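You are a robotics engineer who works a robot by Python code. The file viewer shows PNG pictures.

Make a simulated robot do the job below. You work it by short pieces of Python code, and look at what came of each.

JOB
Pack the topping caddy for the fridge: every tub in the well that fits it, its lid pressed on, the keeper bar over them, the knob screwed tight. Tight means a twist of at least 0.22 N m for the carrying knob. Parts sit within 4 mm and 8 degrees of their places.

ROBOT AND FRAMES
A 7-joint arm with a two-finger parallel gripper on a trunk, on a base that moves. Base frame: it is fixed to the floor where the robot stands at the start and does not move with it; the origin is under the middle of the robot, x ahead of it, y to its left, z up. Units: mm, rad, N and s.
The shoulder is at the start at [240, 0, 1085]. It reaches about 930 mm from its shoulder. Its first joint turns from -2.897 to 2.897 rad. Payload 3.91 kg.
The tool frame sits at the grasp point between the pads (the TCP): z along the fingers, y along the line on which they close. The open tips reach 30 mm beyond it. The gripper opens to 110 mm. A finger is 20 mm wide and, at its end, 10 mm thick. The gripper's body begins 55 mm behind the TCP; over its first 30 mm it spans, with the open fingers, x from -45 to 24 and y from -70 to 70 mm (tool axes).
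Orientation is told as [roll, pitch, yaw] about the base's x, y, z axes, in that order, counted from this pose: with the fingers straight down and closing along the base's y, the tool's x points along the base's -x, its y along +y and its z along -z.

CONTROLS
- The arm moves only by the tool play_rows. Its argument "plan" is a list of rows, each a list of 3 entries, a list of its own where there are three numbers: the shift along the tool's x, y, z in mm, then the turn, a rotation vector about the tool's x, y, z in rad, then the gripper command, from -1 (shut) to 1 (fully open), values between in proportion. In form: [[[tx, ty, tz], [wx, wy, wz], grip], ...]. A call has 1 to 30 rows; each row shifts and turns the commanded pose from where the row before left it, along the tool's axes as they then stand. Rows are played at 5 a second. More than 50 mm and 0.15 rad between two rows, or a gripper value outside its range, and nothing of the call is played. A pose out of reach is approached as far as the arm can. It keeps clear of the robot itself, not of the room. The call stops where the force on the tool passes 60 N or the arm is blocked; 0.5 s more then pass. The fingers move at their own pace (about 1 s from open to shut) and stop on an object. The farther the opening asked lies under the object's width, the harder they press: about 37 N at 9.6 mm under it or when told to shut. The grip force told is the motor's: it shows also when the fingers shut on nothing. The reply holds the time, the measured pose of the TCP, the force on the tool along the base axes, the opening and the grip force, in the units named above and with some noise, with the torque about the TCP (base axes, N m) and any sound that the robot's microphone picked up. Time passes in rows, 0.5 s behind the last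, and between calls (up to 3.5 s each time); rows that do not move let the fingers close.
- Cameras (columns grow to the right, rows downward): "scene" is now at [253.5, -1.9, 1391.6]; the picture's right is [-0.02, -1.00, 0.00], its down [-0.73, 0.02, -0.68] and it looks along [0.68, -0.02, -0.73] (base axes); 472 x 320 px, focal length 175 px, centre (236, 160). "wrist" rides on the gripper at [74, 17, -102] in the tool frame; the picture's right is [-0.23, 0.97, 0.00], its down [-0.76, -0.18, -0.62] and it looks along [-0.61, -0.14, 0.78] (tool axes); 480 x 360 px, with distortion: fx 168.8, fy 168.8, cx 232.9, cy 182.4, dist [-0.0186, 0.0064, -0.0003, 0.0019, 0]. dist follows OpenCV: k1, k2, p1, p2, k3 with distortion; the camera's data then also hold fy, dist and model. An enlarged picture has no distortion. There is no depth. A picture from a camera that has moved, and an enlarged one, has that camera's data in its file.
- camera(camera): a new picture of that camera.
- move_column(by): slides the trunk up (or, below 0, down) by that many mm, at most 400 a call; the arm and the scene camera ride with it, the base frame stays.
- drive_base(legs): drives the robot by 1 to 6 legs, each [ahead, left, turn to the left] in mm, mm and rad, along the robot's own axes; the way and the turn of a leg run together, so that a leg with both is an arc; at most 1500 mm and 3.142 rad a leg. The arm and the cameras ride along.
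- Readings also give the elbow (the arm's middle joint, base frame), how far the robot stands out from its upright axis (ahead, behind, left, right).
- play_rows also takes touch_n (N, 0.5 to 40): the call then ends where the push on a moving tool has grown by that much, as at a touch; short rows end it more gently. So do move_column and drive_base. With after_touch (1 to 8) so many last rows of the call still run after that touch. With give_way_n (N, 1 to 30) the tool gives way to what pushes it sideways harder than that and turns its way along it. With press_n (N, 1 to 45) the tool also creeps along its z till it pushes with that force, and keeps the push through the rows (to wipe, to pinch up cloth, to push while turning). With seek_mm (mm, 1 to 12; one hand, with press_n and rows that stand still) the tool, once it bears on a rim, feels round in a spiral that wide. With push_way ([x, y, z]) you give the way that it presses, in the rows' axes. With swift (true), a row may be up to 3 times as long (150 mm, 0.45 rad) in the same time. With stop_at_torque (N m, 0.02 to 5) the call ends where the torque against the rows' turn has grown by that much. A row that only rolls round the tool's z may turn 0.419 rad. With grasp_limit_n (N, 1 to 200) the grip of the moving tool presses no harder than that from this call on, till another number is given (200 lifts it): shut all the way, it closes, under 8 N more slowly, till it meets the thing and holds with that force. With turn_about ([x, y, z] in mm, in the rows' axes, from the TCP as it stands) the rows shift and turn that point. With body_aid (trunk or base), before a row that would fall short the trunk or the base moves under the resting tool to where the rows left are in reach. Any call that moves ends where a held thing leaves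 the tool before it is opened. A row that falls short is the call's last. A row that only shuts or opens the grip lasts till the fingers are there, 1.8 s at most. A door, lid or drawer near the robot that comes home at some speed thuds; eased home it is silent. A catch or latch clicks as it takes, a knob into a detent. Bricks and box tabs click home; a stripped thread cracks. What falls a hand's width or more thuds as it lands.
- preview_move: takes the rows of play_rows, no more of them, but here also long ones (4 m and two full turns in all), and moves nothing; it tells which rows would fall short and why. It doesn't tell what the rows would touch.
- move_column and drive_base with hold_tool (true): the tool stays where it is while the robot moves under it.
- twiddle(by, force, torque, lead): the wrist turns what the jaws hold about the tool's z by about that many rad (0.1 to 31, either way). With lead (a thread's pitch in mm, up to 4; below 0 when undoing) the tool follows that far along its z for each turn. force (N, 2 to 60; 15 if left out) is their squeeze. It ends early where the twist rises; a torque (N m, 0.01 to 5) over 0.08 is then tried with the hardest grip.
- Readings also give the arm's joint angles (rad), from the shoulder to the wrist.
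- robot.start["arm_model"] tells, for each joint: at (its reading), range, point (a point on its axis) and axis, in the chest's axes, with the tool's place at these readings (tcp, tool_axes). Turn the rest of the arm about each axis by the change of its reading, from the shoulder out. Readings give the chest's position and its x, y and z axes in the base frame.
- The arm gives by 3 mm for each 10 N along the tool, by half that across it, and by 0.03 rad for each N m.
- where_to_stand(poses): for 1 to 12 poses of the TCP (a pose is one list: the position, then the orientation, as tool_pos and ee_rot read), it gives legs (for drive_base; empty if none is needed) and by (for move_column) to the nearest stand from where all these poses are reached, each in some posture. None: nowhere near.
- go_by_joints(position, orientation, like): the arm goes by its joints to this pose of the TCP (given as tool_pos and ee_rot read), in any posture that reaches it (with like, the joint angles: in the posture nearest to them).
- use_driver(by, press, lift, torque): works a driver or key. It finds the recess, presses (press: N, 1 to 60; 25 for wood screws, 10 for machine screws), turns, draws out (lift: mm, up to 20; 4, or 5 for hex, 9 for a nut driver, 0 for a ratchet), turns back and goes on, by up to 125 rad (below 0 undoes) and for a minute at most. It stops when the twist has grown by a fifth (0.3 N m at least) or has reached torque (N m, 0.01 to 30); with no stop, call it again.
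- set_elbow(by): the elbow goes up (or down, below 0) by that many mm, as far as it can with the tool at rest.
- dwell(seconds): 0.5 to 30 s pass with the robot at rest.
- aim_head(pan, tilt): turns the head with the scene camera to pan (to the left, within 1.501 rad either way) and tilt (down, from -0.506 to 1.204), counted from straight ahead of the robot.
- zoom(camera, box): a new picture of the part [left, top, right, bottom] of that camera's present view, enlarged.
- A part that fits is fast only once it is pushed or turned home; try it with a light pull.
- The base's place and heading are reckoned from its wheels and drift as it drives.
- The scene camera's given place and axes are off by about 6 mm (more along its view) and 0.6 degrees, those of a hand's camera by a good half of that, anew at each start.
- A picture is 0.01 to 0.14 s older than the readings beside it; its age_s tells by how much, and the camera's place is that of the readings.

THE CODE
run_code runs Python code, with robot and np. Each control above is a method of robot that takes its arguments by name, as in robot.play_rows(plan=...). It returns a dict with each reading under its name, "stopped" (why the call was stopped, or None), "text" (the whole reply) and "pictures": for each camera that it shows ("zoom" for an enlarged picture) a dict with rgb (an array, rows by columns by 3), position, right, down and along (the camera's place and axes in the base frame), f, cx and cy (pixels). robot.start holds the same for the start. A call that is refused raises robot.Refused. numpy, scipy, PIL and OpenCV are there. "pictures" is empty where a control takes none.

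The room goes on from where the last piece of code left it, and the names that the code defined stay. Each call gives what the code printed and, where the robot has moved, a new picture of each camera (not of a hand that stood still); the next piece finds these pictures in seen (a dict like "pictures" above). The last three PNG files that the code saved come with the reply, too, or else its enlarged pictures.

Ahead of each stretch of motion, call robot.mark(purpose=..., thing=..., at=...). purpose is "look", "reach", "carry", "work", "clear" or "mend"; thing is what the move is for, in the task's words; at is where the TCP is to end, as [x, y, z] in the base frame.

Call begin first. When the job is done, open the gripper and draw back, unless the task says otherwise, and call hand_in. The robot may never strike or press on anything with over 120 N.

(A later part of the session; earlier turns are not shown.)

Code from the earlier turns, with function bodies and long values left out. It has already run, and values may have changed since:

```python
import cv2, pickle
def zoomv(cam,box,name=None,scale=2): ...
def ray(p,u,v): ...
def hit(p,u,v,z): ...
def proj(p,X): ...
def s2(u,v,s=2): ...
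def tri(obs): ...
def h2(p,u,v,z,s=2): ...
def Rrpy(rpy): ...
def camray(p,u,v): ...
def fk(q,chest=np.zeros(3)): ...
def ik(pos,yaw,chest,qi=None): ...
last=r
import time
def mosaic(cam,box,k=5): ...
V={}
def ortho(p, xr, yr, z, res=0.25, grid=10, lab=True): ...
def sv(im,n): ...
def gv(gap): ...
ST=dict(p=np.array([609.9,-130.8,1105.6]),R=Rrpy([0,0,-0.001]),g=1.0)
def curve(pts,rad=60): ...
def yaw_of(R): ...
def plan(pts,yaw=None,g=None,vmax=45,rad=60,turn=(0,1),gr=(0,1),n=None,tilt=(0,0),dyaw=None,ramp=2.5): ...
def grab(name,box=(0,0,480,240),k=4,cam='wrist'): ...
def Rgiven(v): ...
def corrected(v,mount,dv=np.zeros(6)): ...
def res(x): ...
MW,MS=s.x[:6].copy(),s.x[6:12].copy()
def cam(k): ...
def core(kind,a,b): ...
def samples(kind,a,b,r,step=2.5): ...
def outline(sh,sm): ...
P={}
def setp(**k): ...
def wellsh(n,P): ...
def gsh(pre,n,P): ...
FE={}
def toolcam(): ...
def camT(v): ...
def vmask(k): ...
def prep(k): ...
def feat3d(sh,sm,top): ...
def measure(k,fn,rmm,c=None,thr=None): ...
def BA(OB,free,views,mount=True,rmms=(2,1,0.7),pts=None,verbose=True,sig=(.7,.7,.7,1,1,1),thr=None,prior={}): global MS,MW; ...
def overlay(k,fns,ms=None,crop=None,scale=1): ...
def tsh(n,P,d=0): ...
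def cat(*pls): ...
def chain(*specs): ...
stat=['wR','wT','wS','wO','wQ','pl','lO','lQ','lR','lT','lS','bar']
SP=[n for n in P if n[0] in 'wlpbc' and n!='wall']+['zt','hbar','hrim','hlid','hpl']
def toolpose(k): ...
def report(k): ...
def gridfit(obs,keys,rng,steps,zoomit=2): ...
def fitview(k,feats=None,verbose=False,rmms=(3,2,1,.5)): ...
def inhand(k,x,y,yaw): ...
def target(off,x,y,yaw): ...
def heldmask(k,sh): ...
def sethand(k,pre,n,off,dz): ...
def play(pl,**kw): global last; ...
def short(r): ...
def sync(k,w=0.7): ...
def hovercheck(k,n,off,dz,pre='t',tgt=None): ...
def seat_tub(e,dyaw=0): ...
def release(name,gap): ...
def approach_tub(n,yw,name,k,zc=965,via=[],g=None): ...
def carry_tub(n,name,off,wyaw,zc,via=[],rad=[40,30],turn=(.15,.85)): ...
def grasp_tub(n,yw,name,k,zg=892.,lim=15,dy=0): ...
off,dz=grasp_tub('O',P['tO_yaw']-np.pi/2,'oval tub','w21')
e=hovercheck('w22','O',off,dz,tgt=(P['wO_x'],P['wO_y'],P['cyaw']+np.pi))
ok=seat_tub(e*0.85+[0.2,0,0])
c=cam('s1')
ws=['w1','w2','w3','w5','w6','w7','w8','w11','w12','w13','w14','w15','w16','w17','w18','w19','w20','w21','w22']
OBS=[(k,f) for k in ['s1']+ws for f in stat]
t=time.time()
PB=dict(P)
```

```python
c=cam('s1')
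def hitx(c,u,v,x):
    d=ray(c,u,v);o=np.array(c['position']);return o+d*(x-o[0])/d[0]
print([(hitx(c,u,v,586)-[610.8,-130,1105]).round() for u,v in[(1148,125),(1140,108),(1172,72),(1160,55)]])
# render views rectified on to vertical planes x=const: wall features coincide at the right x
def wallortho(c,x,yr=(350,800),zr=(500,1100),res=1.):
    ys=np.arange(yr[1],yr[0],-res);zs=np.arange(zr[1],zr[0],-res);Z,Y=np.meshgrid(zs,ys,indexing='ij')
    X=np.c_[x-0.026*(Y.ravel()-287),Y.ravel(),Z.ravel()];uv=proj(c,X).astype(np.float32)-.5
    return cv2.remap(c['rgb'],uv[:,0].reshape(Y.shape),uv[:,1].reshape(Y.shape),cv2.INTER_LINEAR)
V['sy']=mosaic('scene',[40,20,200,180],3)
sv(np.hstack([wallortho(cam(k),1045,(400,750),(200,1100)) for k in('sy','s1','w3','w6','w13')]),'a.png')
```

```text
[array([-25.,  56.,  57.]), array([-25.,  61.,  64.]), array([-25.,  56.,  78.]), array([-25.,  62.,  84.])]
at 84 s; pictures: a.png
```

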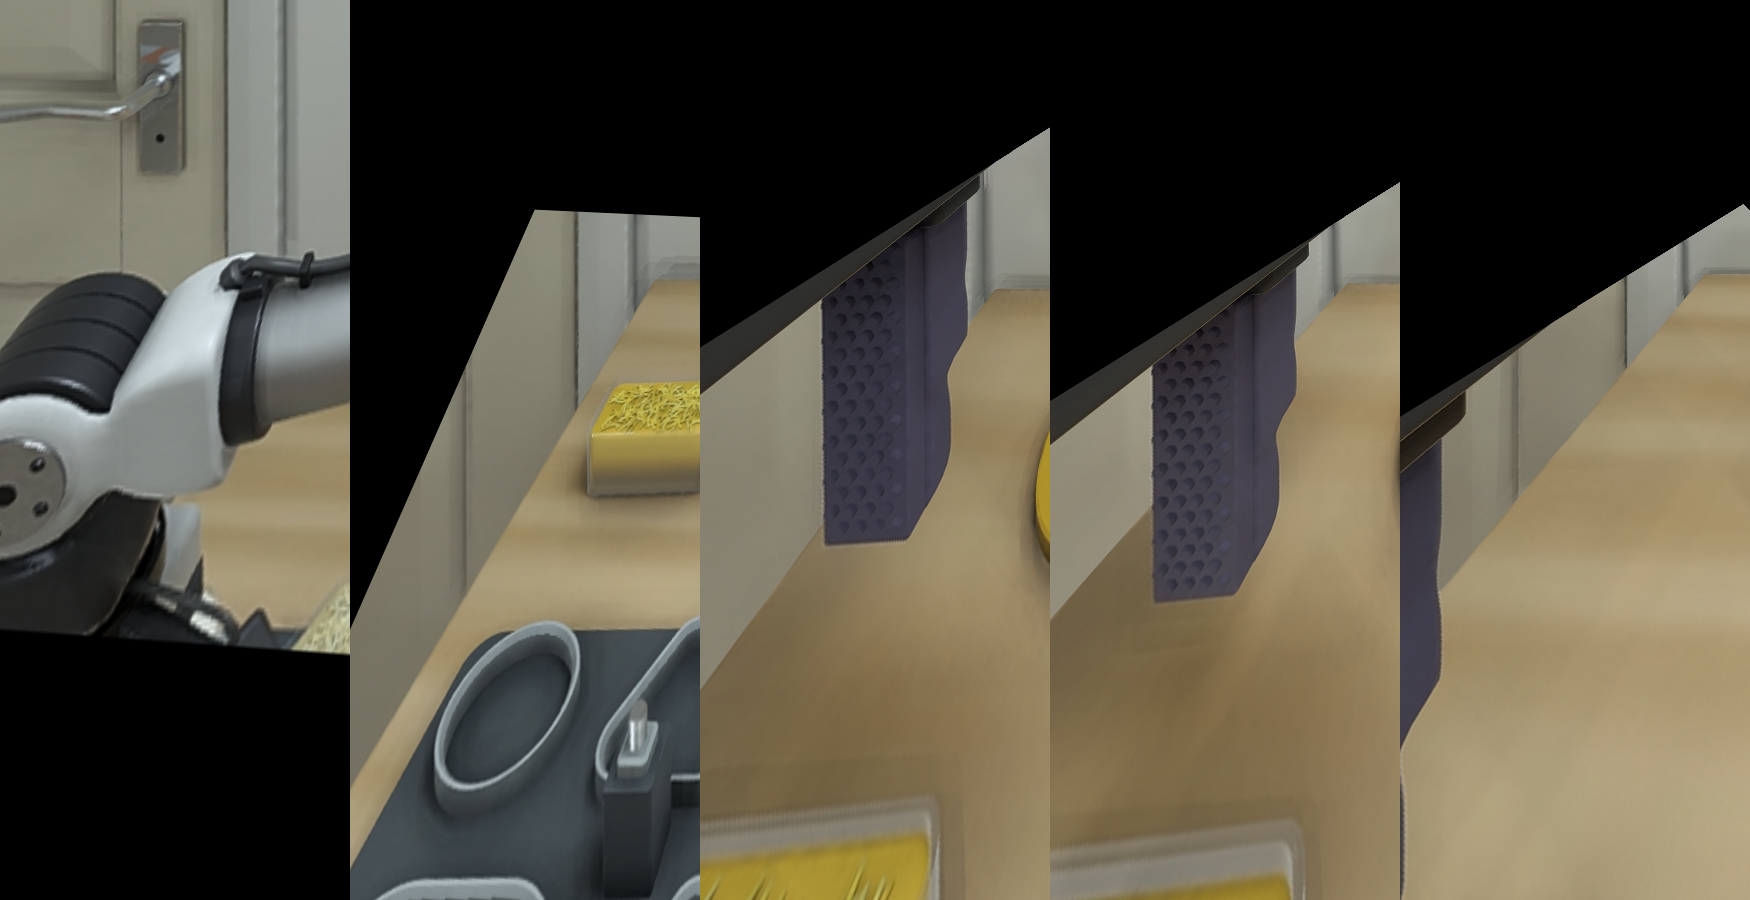

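```python
setp(hfl=7.4)
def csh(n,P,d=0):
    s=gsh('w',n,P);return s[:3]+(s[3]-P['tr']-d,P['c%s_x'%n],P['c%s_y'%n],P['c%s_yaw'%n])
for n in'RTSOQ':
    setp(**{'c%s_x'%n:P['w%s_x'%n],'c%s_y'%n:P['w%s_y'%n],'c%s_yaw'%n:P['cyaw']})
    FE['c'+n]=(lambda P,n=n:csh(n,P)+(P['zt']+P['hfl']+P['htub'],None),'any_back')
    FE['cf'+n]=(lambda P,n=n:csh(n,P,P['wall'])+(P['zt']+P['hfl']+P['hfill'],None),'col_back')
fitview('w23');fitview('w22');fitview('w19')
def fitc(n,ks,r=1.8):
    keys=['c%s_x'%n,'c%s_y'%n]+([] if n=='R' else ['c%s_yaw'%n])
    gridfit([(k,f+n) for k in ks for f in('c','cf')],keys,[r,r,0.03][:len(keys)],[.3,.3,.01][:len(keys)])
    print('   rel. well',round(P[keys[0]]-P['w%s_x'%n],2),round(P[keys[1]]-P['w%s_y'%n],2))
for n,ks in dict(Q=['w16','w19','w22'],R=['w19','w22','w23'],S=['w17','w19'],T=['w22','w23'],O=['w23']).items(): fitc(n,ks)
cl=[f+n for n in'RTSOQ' for f in('c','cf')]
sv(overlay('w23',cl),'a.png');sv(overlay('w19',cl),'b.png')
```

```text
w23 vision-cmd [ 0.6 -1.1 -1. ] [-2.9 -2.2 -6. ] read-cmd [ 0.3 -1.8  0. ] [-0.9 -2.  -6.3]
w22 vision-cmd [ 0.1 -1.1  0.1] [-4.8 -2.8 -5.7] read-cmd [-1.  -0.8 -0.2] [-2.9 -2.1 -6.3]
w19 vision-cmd [ 1.4  0.9 -0.8] [-2.4  0.1 -0.2] read-cmd [ 0.5  0.5 -0.4] [-2.8  0.6  2.5]
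{'cQ_x': 639.398, 'cQ_y': 193.91, 'cQ_yaw': 0.038}
   rel. well 0.1 -0.1
{'cR_x': 719.203, 'cR_y': 356.886}
   rel. well 1.1 -0.1
{'cS_x': 725.135, 'cS_y': 178.745, 'cS_yaw': 0.068}
   rel. well 1.2 1.6
{'cT_x': 718.665, 'cT_y': 266.416, 'cT_yaw': 0.038}
   rel. well 1.1 -0.5
{'cO_x': 632.239, 'cO_y': 334.123, 'cO_yaw': 0.052}
   rel. well 1.2 0.5
at 84 s; pictures: a.png, b.png
```

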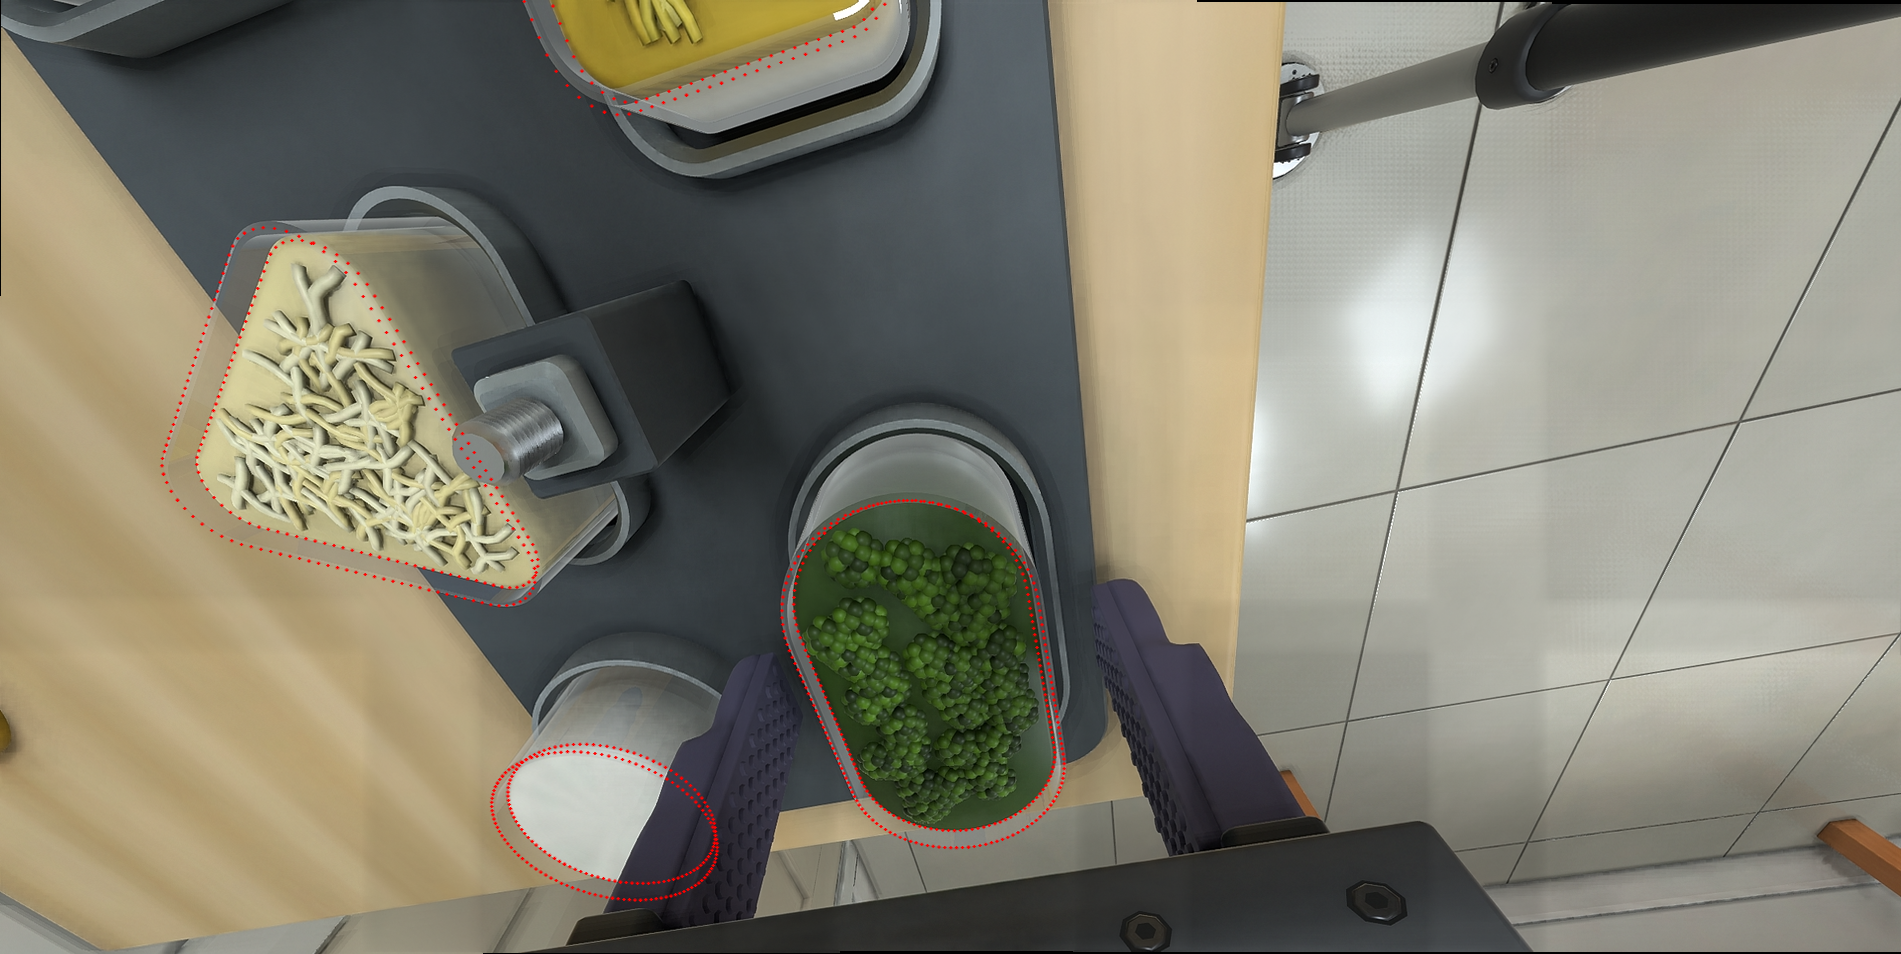

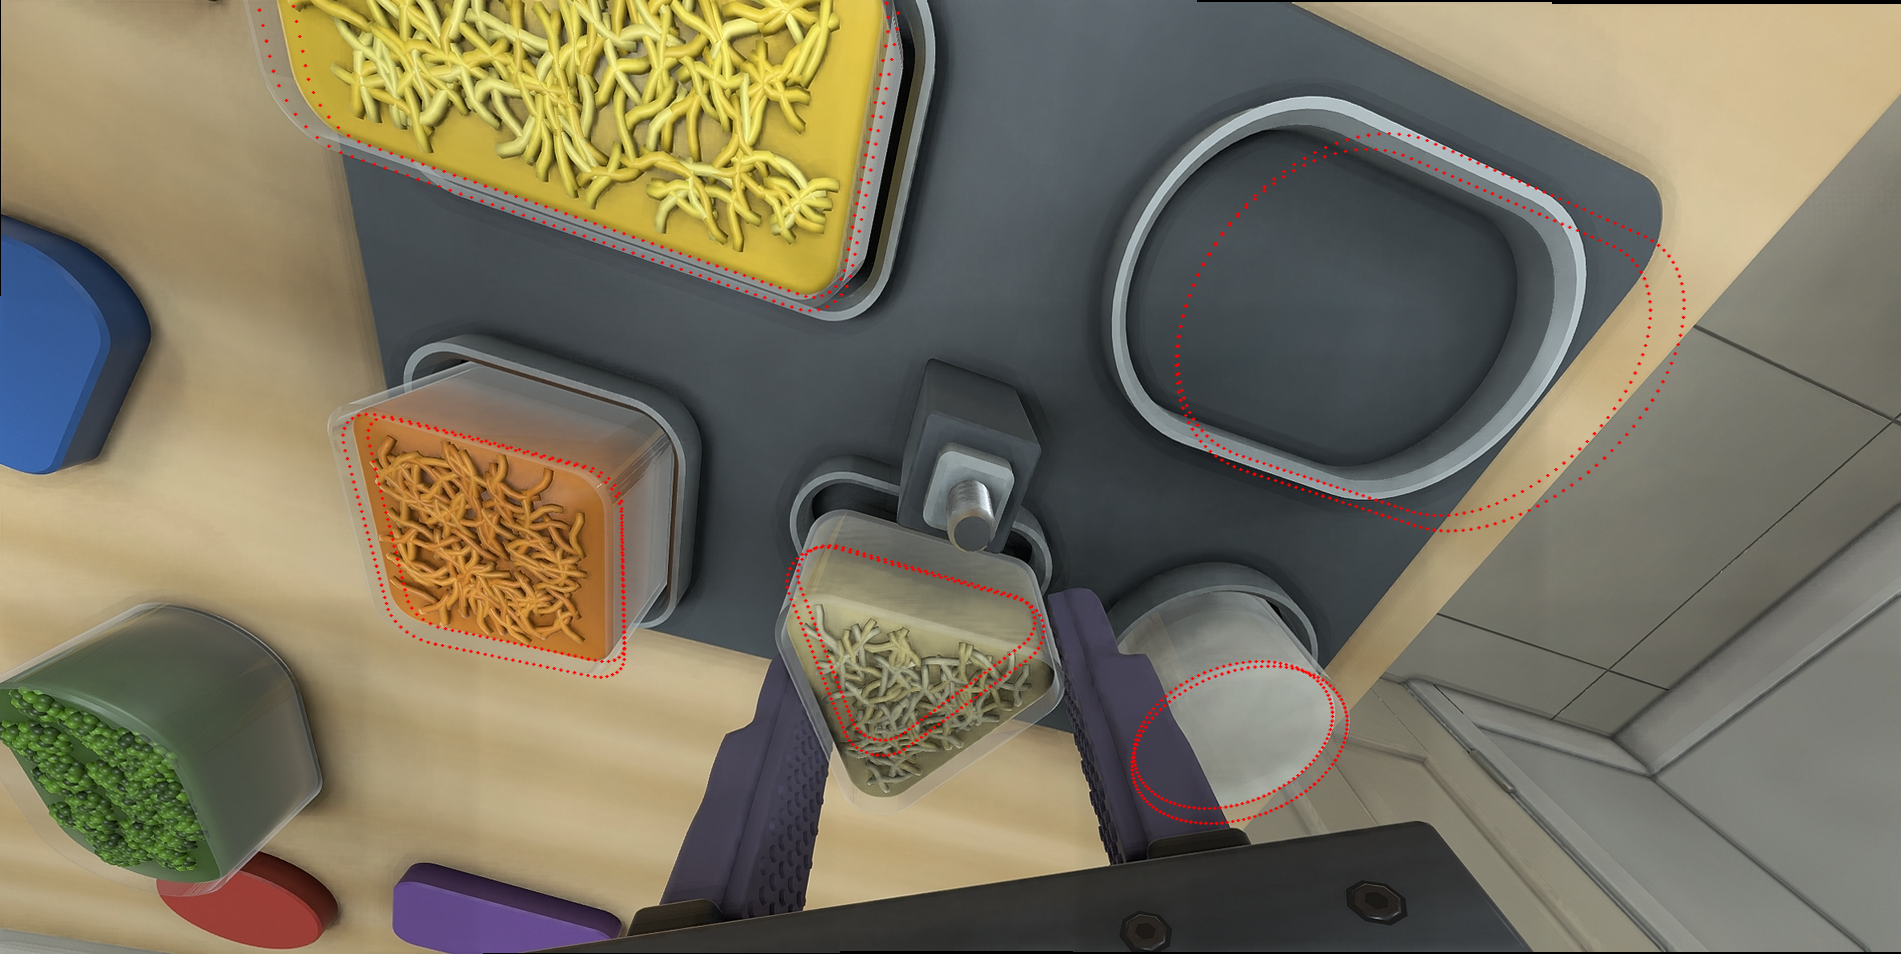

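```python
def fitc2(n,ks,r=2.4):
    keys=['c%s_x'%n,'c%s_y'%n]+([] if n=='R' else ['c%s_yaw'%n])
    P[keys[0]],P[keys[1]]=P['w%s_x'%n],P['w%s_y'%n];P['c%s_yaw'%n]=P['cyaw']
    gridfit([(k,'cf'+n) for k in ks],keys,[r,r,0.03][:len(keys)],[.3,.3,.01][:len(keys)])
    BA([(k,'cf'+n) for k in ks],keys,[],mount=False,rmms=(0.4,),verbose=False)
    print(n,'   rel. well',round(P[keys[0]]-P['w%s_x'%n],2),round(P[keys[1]]-P['w%s_y'%n],2),round(P['c%s_yaw'%n]-P['cyaw'],3))
for n,ks in dict(Q=['w16','w19','w22','w23'],R=['w19','w22','w23'],S=['w17','w19'],T=['w22','w23'],O=['w23']).items(): fitc2(n,ks)
sv(overlay('w16',['cQ','cfQ'],crop=True,scale=2),'a.png');sv(overlay('w19',['cQ','cfQ','cS','cfS'],crop=True,scale=1.5),'b.png')
```

```text
{'cQ_x': 639.198, 'cQ_y': 194.01, 'cQ_yaw': 0.038}
Q    rel. well 0.07 -0.11 0.001
{'cR_x': 718.903, 'cR_y': 357.286}
R    rel. well 1.1 0.04 0.0
{'cS_x': 725.035, 'cS_y': 178.745, 'cS_yaw': 0.058}
S    rel. well 1.21 1.85 0.011
{'cT_x': 718.765, 'cT_y': 266.316, 'cT_yaw': 0.038}
T    rel. well 1.18 -0.56 0.001
{'cO_x': 631.839, 'cO_y': 333.923, 'cO_yaw': 0.038}
O    rel. well 1.17 0.34 0.01
at 84 s; pictures: a.png, b.png
```

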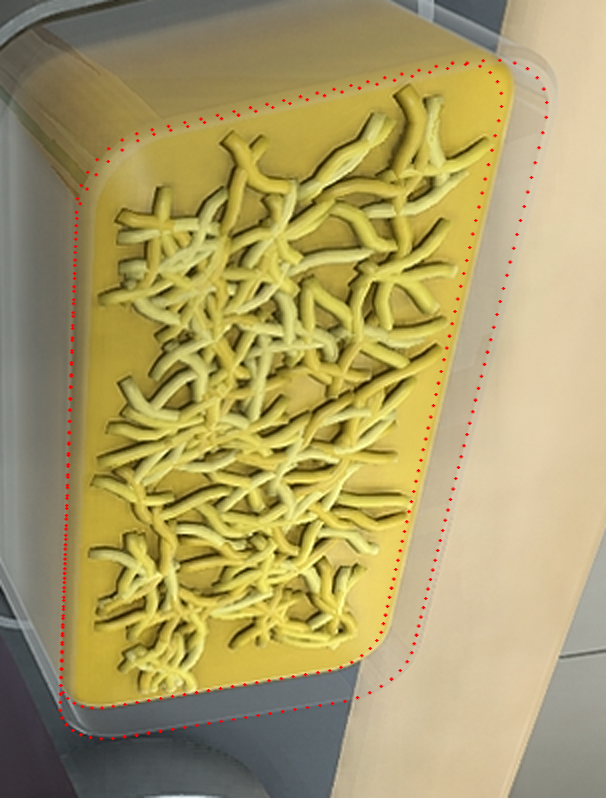

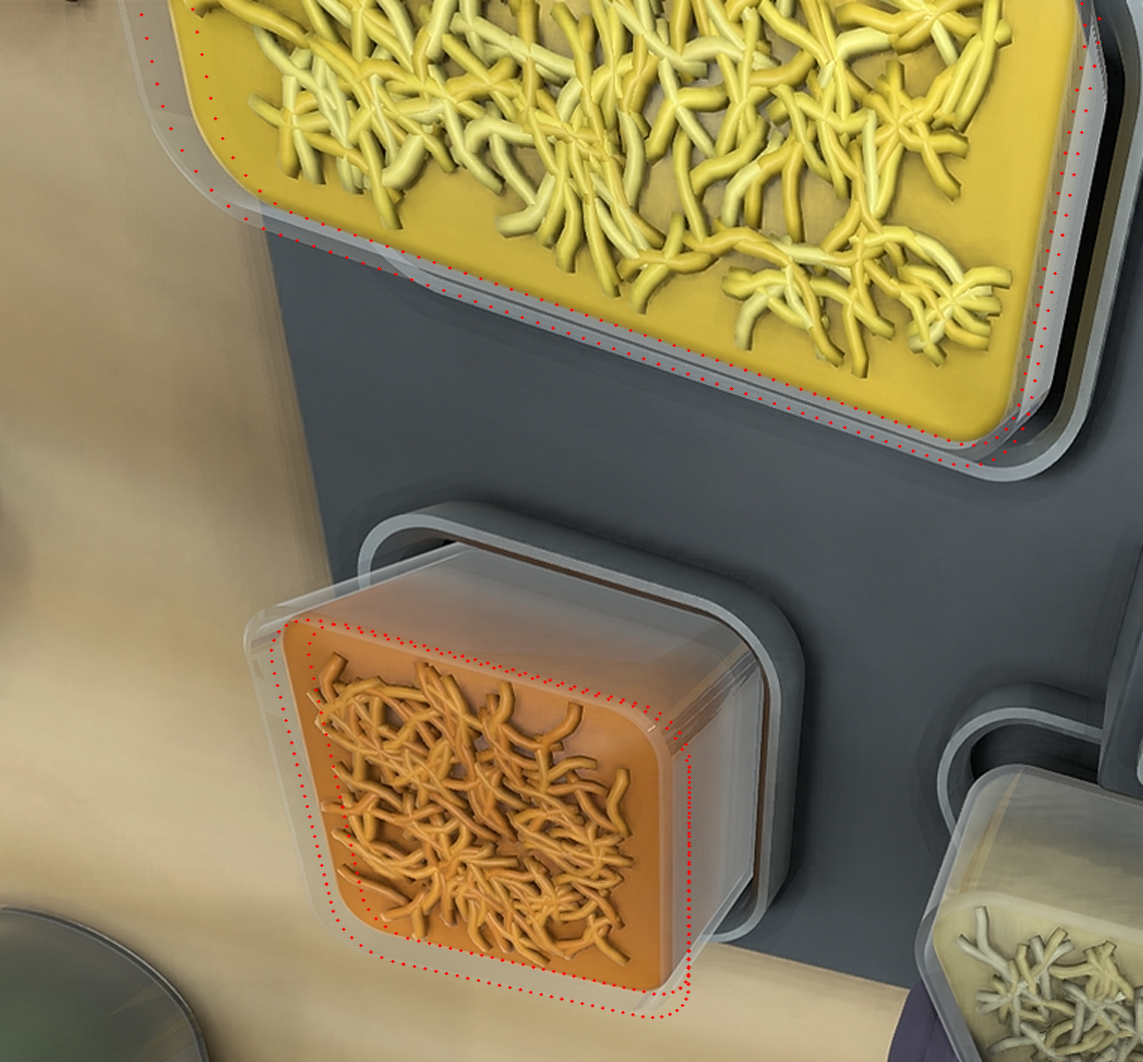

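```python
import inspect
_measure=measure
def allsamples(k,fn,margin=0):
    v=V[k];c=cam(k);f,mode=FE[fn];sh=f(P);sm=samples(*sh[:4],step=1.5)
    p,n=outline(sh,sm);d=np.array(c['position'])[:2]-p
    face=(n*d).sum(1)/np.linalg.norm(d,axis=1);top=(face<0)|(sh[8] is None)
    X,N=feat3d(sh,sm,top);Tn=np.c_[-N[:,1],N[:,0],N[:,2]]
    ok=(X-c['position'])@c['along']>30
    if sh[8] is not None: ok&=np.abs(face)>0.1
    if mode.endswith('_back'): ok&=face<-0.05
    if mode.endswith('_front'): ok&=face>0.1
    u=proj(c,X);t=proj(c,X+0.1*Tn)-u;t/=np.linalg.norm(t,axis=1)[:,None];ni=np.c_[t[:,1],-t[:,0]]
    ni*=np.sign(((proj(c,X+0.1*N)-u)*ni).sum(1))[:,None]
    H,W=v['mask'].shape;ok&=(u[:,0]>8)&(u[:,0]<W-8)&(u[:,1]>8)&(u[:,1]<H-8)
    ok[ok]&=v['mask'][u[ok,1].astype(int),u[ok,0].astype(int)]>0
    if ok.sum()<4: return None
    return dict(k=k,fn=fn,sm=sm[ok],top=top[ok],ni=ni[ok])
def gridfit(obs,keys,rng,steps,zoomit=2,quiet=False):
    import itertools
    for k,_ in obs:
        prep(k);v=V[k]
        if 'gx' not in v:
            L=cv2.GaussianBlur(v['lab'],(0,0),0.8);v['gx']=cv2.Sobel(L,-1,1,0)/8;v['gy']=cv2.Sobel(L,-1,0,1)/8
    pre=[(m,cam(m['k']),FE[m['fn']][1].split('_')[0]) for m in(allsamples(k,fn) for k,fn in obs) if m]
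    def score(Q):
        s=0
        for m,c,mode in pre:
            v=V[m['k']];u=proj(c,feat3d(FE[m['fn']][0](Q),m['sm'],m['top'])[0])-.5
            i=np.clip(np.round(u[:,1]).astype(int),0,v['gx'].shape[0]-1);j=np.clip(np.round(u[:,0]).astype(int),0,v['gx'].shape[1]-1)
            g=v['gx'][i,j]*m['ni'][:,:1]+v['gy'][i,j]*m['ni'][:,1:]
            e={'rim':-g[:,0],'dark':g[:,0],'col':np.linalg.norm(g*[.25,1,1],axis=1),'any':np.linalg.norm(g,axis=1)}[mode]
            s+=(np.clip(e,0,None)**.7).sum()
        return s
    for it in range(zoomit):
        gs=[P[n]+np.arange(-r,r+1e-9,st) for n,r,st in zip(keys,rng,steps)];best=(-1,None);Q=dict(P)
        for vals in itertools.product(*gs):
            Q.update(zip(keys,vals));s=score(Q)
            if s>best[0]: best=(s,vals)
        P.update(zip(keys,best[1]));rng=steps;steps=[s/3 for s in steps]
    if not quiet: print({n:round(float(P[n]),3) for n in keys})
def fitc(n,ks,r=2.4):
    keys=['c%s_x'%n,'c%s_y'%n]+([] if n=='R' else ['c%s_yaw'%n])
    P[keys[0]],P[keys[1]]=P['w%s_x'%n],P['w%s_y'%n];P['c%s_yaw'%n]=P['cyaw']
    gridfit([(k,f+n) for k in ks for f in('c','cf')],keys,[r,r,0.03][:len(keys)],[.3,.3,.01][:len(keys)],quiet=True)
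    print(n,ks,'   rel. well',round(P[keys[0]]-P['w%s_x'%n],2),round(P[keys[1]]-P['w%s_y'%n],2),round(P['c%s_yaw'%n]-P['cyaw'],3))
fitview('w16')
for n,ks in dict(Q=['w16','w19','w22'],R=['w19','w22'],S=['w19'],T=['w22','w23'],O=['w23']).items():
    if len(ks)>1:
        for k in ks: fitc(n,[k])
    fitc(n,ks)
sv(overlay('w16',['cQ','cfQ'],crop=True,scale=2),'a.png');sv(overlay('w19',['cQ','cfQ','cS','cfS'],crop=True,scale=1.5),'b.png')
```

```text
w16 vision-cmd [-1.4  1.9 -2.3] [ 4.7 -0.1 -1.8] read-cmd [-2.7  2.1 -2.3] [ 6.   0.2 -2.9]
Q ['w16']    rel. well -0.8 -0.2 0.0
Q ['w19']    rel. well 0.3 -2.1 -0.003
Q ['w22']    rel. well 0.3 -1.2 0.0
Q ['w16', 'w19', 'w22']    rel. well 0.1 0.0 0.0
R ['w19']    rel. well 0.3 0.1 0.0
R ['w22']    rel. well 1.1 -0.2 0.0
R ['w19', 'w22']    rel. well 1.2 0.0 0.0
S ['w19']    rel. well 1.4 -1.3 0.003
T ['w22']    rel. well 1.1 -0.5 0.0
T ['w23']    rel. well 1.2 -0.5 0.003
T ['w22', 'w23']    rel. well 1.0 -0.6 0.0
O ['w23']    rel. well 1.4 0.3 0.007
at 84 s; pictures: a.png, b.png
```

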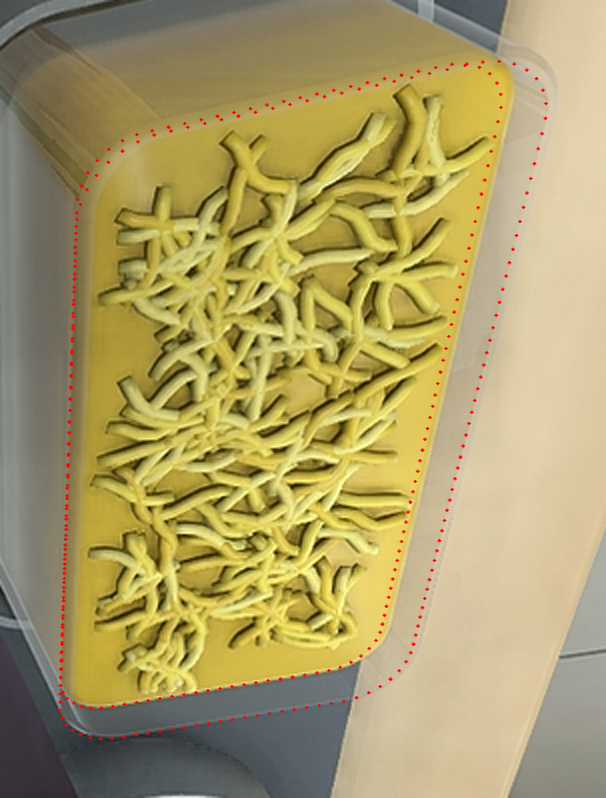

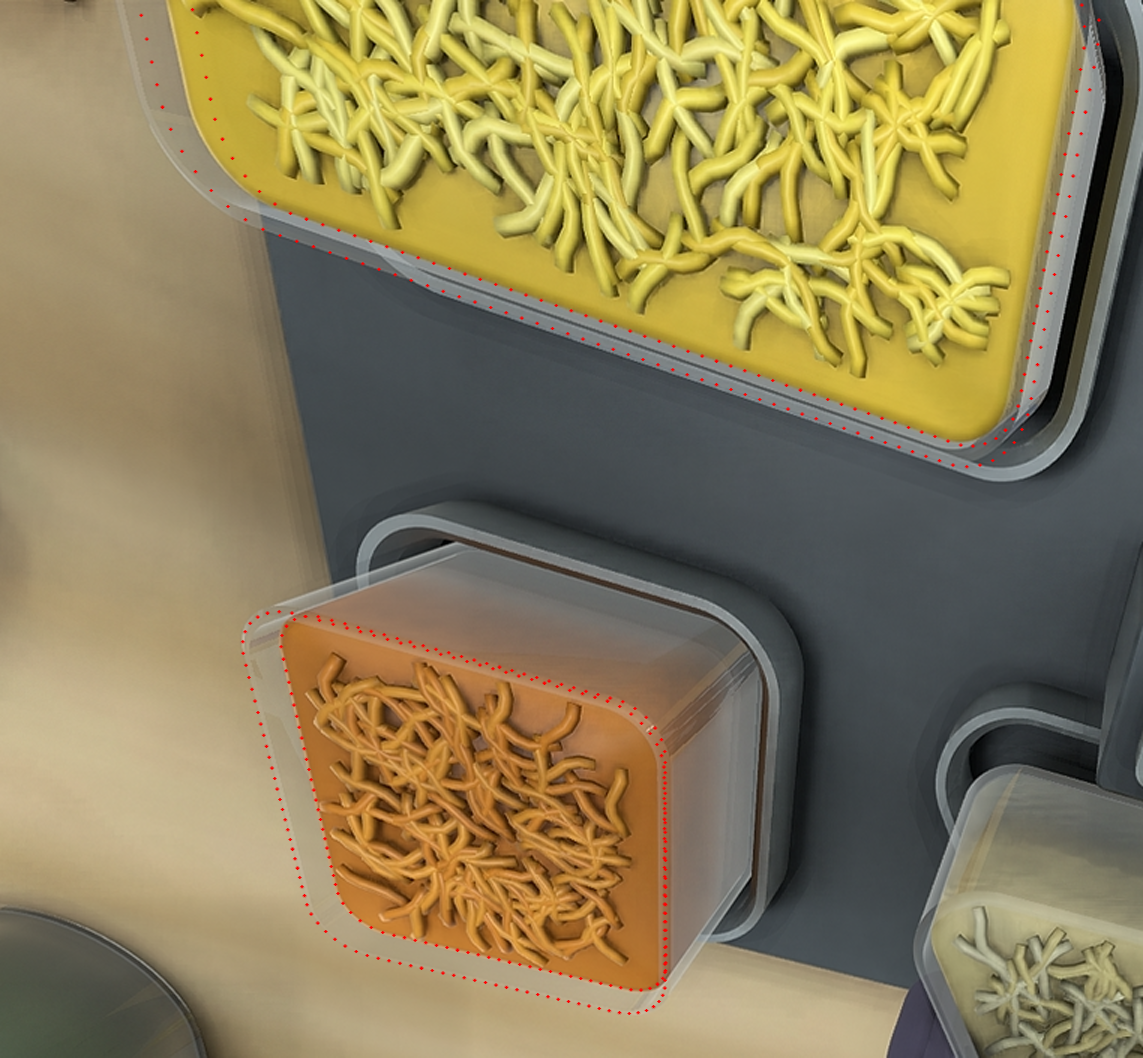

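```python
setp(cQ_x=P['wQ_x'],cQ_y=P['wQ_y']-1,cQ_yaw=P['cyaw'])
gridfit([(k,f+'Q') for k in('w16','w19','w22','w23') for f in('c','cf')],['cQ_x','cQ_y','hfl'],[1.5,1.5,2.],[.3,.3,.4])
for n,ks in dict(Q=['w16','w19','w22'],R=['w19','w22'],S=['w19'],T=['w22','w23'],O=['w23']).items():
    if len(ks)>1:
        for k in ks: fitc(n,[k])
    fitc(n,ks)
sv(overlay('w16',['cQ','cfQ'],crop=True,scale=2),'a.png');sv(overlay('w19',['cQ','cfQ','cS','cfS'],crop=True,scale=1.5),'b.png')
```

```text
{'cQ_x': 639.298, 'cQ_y': 192.81, 'hfl': 8.467}
Q ['w16']    rel. well -0.1 -1.3 0.0
Q ['w19']    rel. well 0.1 -1.3 -0.003
Q ['w22']    rel. well -0.6 -0.9 -0.017
Q ['w16', 'w19', 'w22']    rel. well 0.0 -1.2 0.0
R ['w19']    rel. well -0.3 -1.0 0.0
R ['w22']    rel. well 0.1 -1.2 0.0
R ['w19', 'w22']    rel. well 0.0 -0.9 0.0
S ['w19']    rel. well 0.5 -0.5 0.003
T ['w22']    rel. well -0.1 -0.7 0.0
T ['w23']    rel. well -0.2 -0.7 0.003
T ['w22', 'w23']    rel. well -0.2 -0.7 0.003
O ['w23']    rel. well 0.8 -0.8 0.003
at 84 s; pictures: a.png, b.png
```

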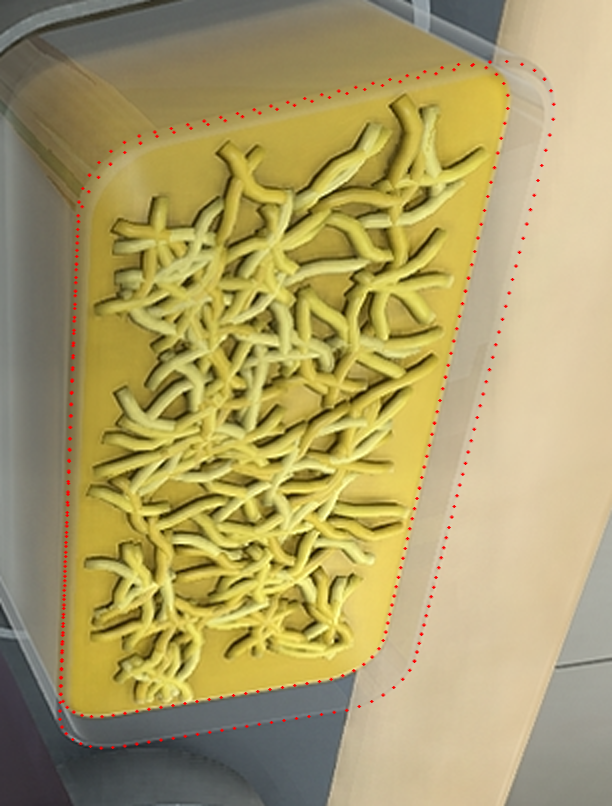

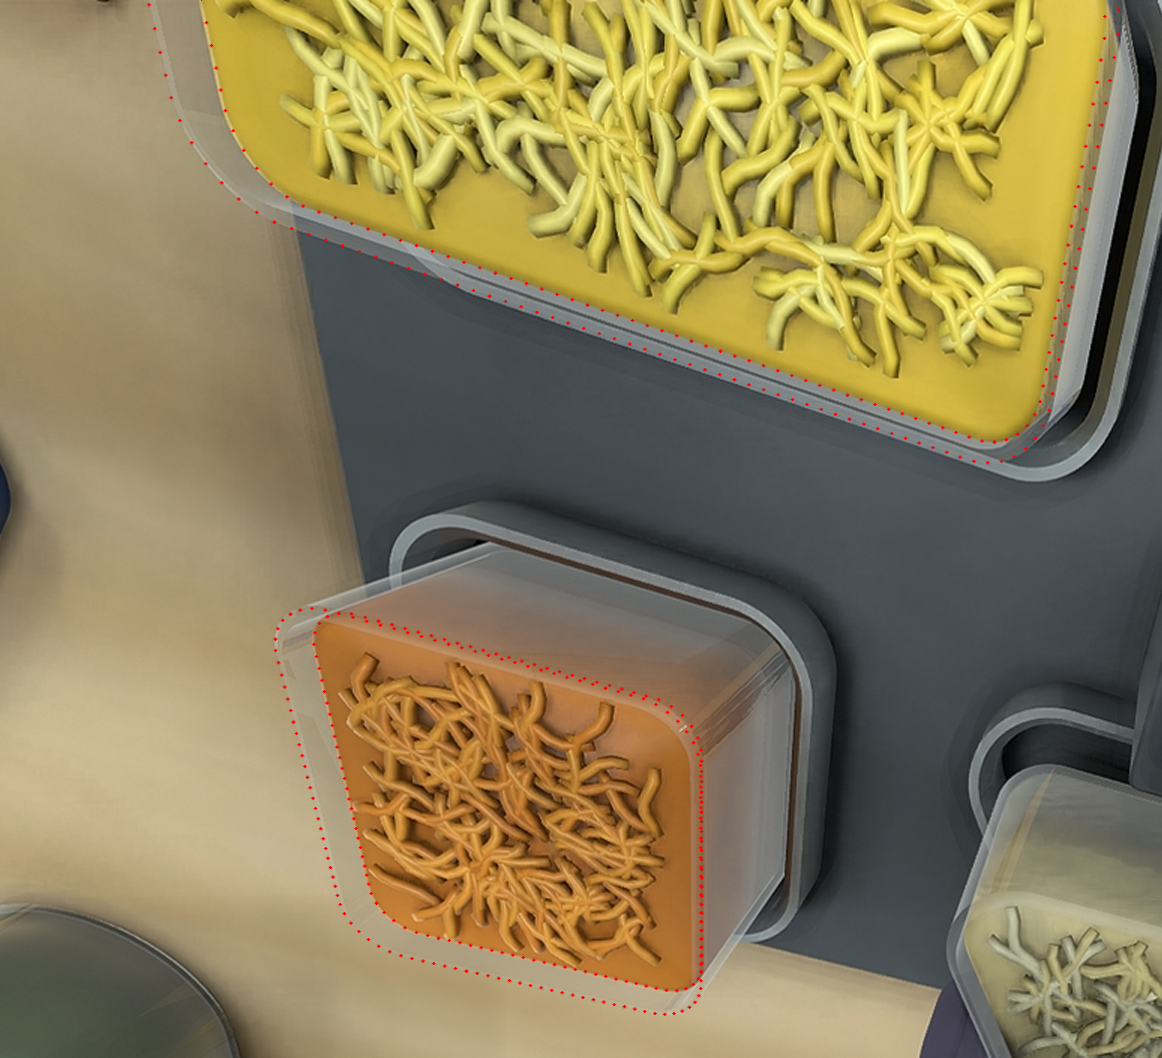

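```python
LN=dict(O='oval lid',Q='rectangular lid',R='round lid',T='triangular lid',S='square lid')
def lkeys(n): return ['l%s_x'%n,'l%s_y'%n]+([] if n=='R' else ['l%s_yaw'%n])
def approach_lid(n,yw,k,zc=955,via=[],dy=0,g=None,rad=[35,60],turn=(.15,.9)):
    x0,y0=ST['p'][:2];x,y=P['l%s_x'%n]-dy*np.sin(yw),P['l%s_y'%n]+dy*np.cos(yw)
    robot.mark(purpose='reach',thing=LN[n],at=[x,y,872.5])
    pl=plan([[x0,y0,zc]]+via+[[x,y,zc],[x,y,890]],yaw=yw,vmax=42,rad=rad,turn=turn)
    if g is not None:
        rows=pl[0]
        for i,row in enumerate(rows): row[2]=g if i>=3 else ST['g']
        pl=(rows,pl[1],pl[2],g)
    t=robot.preview_move(plan=pl[0])['text'];print(t);assert t.startswith('every')
    r=play(pl)
    sv(grab(k)['rgb'],'a.png')
    fitview(k,verbose=True,rmms=(3,2,1,.5))
    sv(overlay(k,['l'+n],crop=True,scale=2),'b.png');sync(k)
approach_lid('O',P['lO_yaw']+np.pi/2,'w24')
```

```text
every row is in reach
t 87.1 pos [958.1, 285.1, 892.0] rot [0.002, -0.004, 1.893] F [-0.2, 0.6, -0.3] M [0.01, -0.01, -0.01] gap 71.8 gf 0.1
   joint angles: [0.251, 1.585, -1.569, 1.114, 1.585, -1.58, -1.033]
   cmd [956.  286.3 890. ] 1.897 rows 12 trunk [-599.0, 83.0]

w24 [-0.11  0.33  0.37 -0.45  0.92 -0.95]
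w24/wR:30,0.0 w24/wT:34,0.1 w24/wO:10,0.1 w24/pl:53,0.2 w24/lO:84,0.2 w24/lQ:27,1.8
w24 vision-cmd [ 2.7 -0.9  0.5] [ 0.7  3.2 -2.4] read-cmd [ 2.1 -1.2  2. ] [ 3.2  3.2 -4.2]
at 87 s; pictures: scene, wrist, a.png, b.png
```

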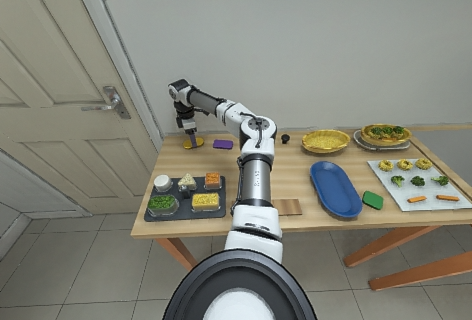

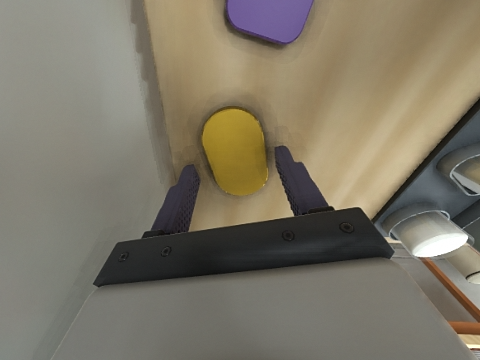

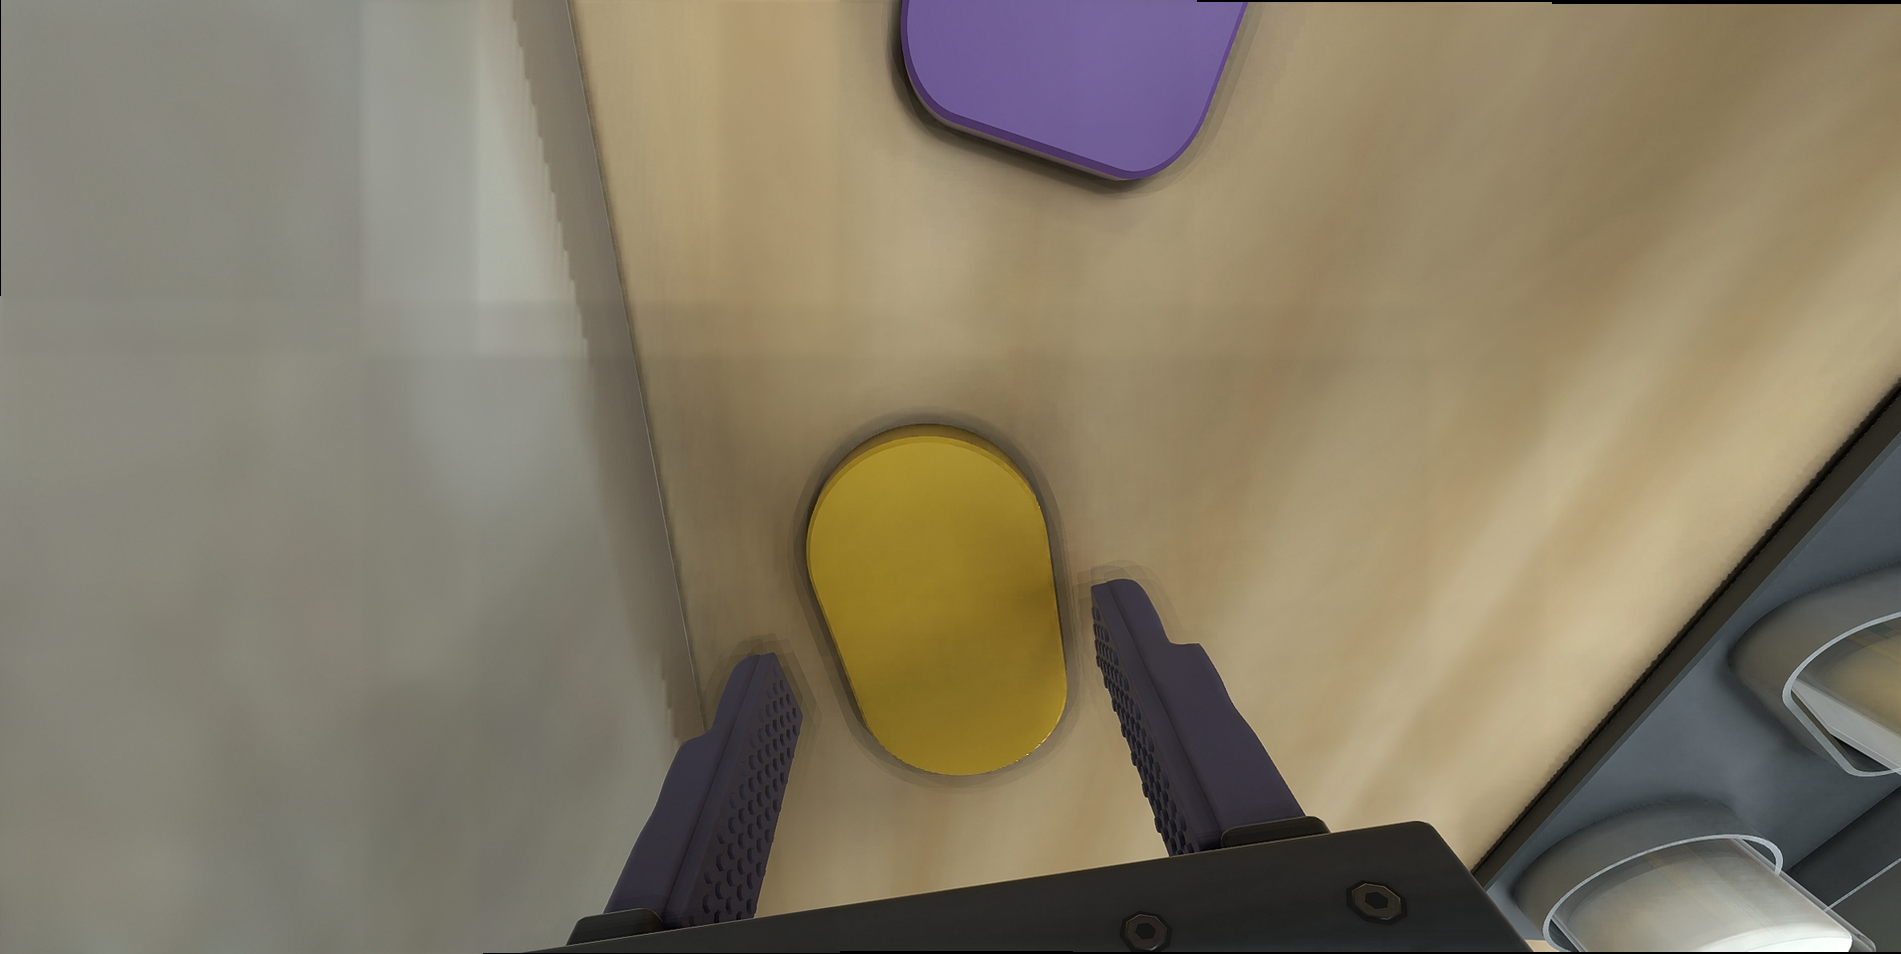

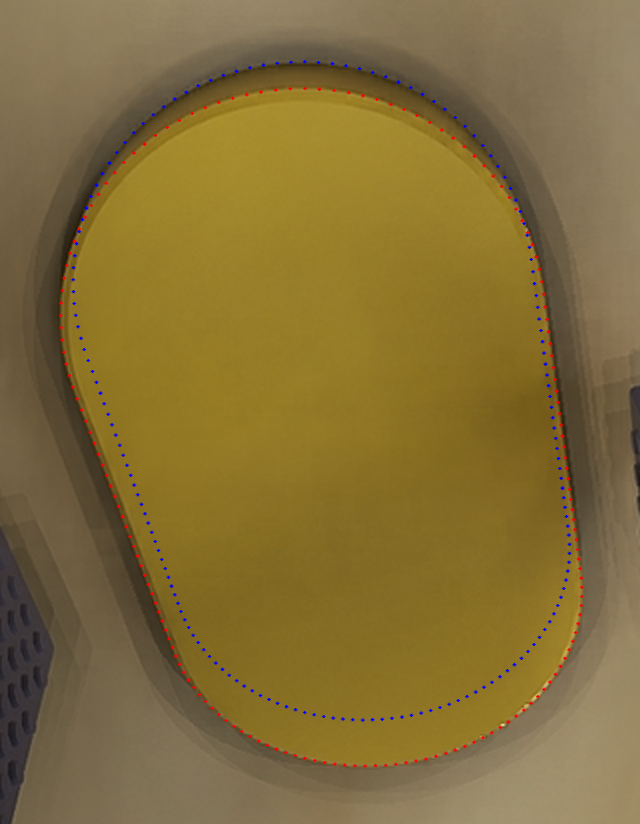

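```python
def grasp_lid(n,yw,k,zg=872.7,lim=28,dy=0):
    x,y=P['l%s_x'%n]-dy*np.sin(yw),P['l%s_y'%n]+dy*np.cos(yw)
    r=play(plan([[x,y,884],[x,y,zg]],yaw=yw,n=3,rad=3,turn=(0,.4)),touch_n=5)
    assert not r['stopped'] and abs(r['tool_pos'][2]-zg)<3
    r=play(chain(dict(grip=-1)),grasp_limit_n=lim)
    grab(k)
    sethand(k,'l',n,(np.array([0,-dy,0]),P.get('l%s_yaw'%n,0)-yw),zg-P['zt']);heldmask(k,FE['h'][0](P))
    if 'l'+n in stat: stat.remove('l'+n)
    try: fitview(k,rmms=(2,1,.5))
    except Exception as ex: print('no view fit',ex)
    V[k]['hide']=[]
    keys=lkeys(n);P['lz']=0.
    FE['lh']=(lambda P:FE['l'+n][0](P)[:7]+(P['zt']+P['lz']+P['hlid'],P['zt']+P['lz']),'col')
    gridfit([(k,'lh')],keys,[2.4,2.4,0.04][:len(keys)],[.4,.4,.01][:len(keys)])
    BA([(k,'lh')],keys+['lz'],[],mount=False,rmms=(.6,.4),verbose=True)
    sv(overlay(k,['lh'],crop=True,scale=2),'b.png')
    dz=toolpose(k)[0][2]-P['zt']-P['lz'];print('lid bottom below TCP',round(dz,2))
    return inhand(k,P['l%s_x'%n],P['l%s_y'%n],P.get('l%s_yaw'%n,0)),dz
RIM=P['zt']+P['hfl']+P['htub']
def carry_lid(n,off,dz,wyaw,zc,via=[],rad=[60,25],turn=(.15,.85)):
    x,y,yw=target(off,P['c%s_x'%n],P['c%s_y'%n],wyaw)
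    robot.mark(purpose='carry',thing=LN[n],at=[x,y,RIM+dz-8])
    pl=plan([[ST['p'][0],ST['p'][1],zc]]+via+[[x,y,zc],[x,y,RIM+dz+9]],yaw=yw,vmax=42,rad=rad,turn=turn)
    t=robot.preview_move(plan=pl[0])['text'];print(t);assert t.startswith('every')
    return play(pl)
off,dz=grasp_lid('O',P['lO_yaw']+np.pi/2,'w25')
assert 52<last['finger_gap']<58
carry_lid('O',off,dz,P['cO_yaw'],962)
e=hovercheck('w26','O',off,dz,pre='l',tgt=(P['cO_x'],P['cO_y'],P['cO_yaw']))
```

```text
t 88.2 pos [955.2, 284.9, 872.7] rot [0.0, -0.004, 1.893] F [-0.2, 0.1, 0.4] M [0.02, 0.0, -0.02] gap 71.8 gf 0.0
   joint angles: [0.26, 1.559, -1.593, 1.129, 1.571, -1.545, -1.023]
   cmd [956.  286.3 872.7] 1.897 rows 3 trunk [-599.0, 83.0]
t 89.5 pos [955.6, 285.0, 872.4] rot [0.0, -0.002, 1.893] F [-0.8, -0.2, 0.6] M [-0.03, 0.01, 0.04] gap 55.0 gf 25.1
   mean force: [-0.11, 0.06, 0.32]
   joint angles: [0.258, 1.559, -1.592, 1.129, 1.571, -1.546, -1.023]
   cmd [956.  286.3 872.7] 1.897 rows 1 trunk [-607.0, 75.0]
w25 vision-cmd [ 0.  -0.5 -0. ] [ 0.2  1.  -2.1] read-cmd [-0.4 -1.3 -0.3] [ 1.9  0.6 -4.2]
{'lO_x': 955.725, 'lO_y': 286.298, 'lO_yaw': 0.333}
lO_x 955.7(0.1), lO_y 286.3(0.1), lO_yaw 0.330(0.005), lz -0.1(0.2)
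w25/lh:60,0.0
lid bottom below TCP 34.27
in hand: offset [0.59 0.11] yaw -1.565
every row is in reach
t 92.3 pos [631.1, 331.6, 934.3] rot [0.006, 0.002, 1.608] F [0.2, -0.5, 0.1] M [0.01, 0.01, 0.03] gap 55.0 gf 25.6
   joint angles: [0.433, 1.696, -1.47, 2.222, 1.737, -1.574, 0.188]
   cmd [632.  332.2 934.3] 1.607 rows 12 trunk [-600.0, 82.0]

w26 [-0.95  0.46  0.23 -0.18  0.51 -0.8 ]
w26/wR:29,0.0 w26/wT:50,0.2 w26/wS:22,0.1 w26/wO:27,0.1 w26/wQ:25,0.3 w26/pl:99,0.1
w26 vision-cmd [-0.2 -1.5 -2.1] [-1.7  3.8  1.5] read-cmd [-0.9 -0.6 -0. ] [-2.2  5.9  1.4]
error to place [-1.620e-01 -1.476e+00  1.000e-03] bottom z 898.0
at 92 s; pictures: scene, wrist, b.png, c.png, a.png
```

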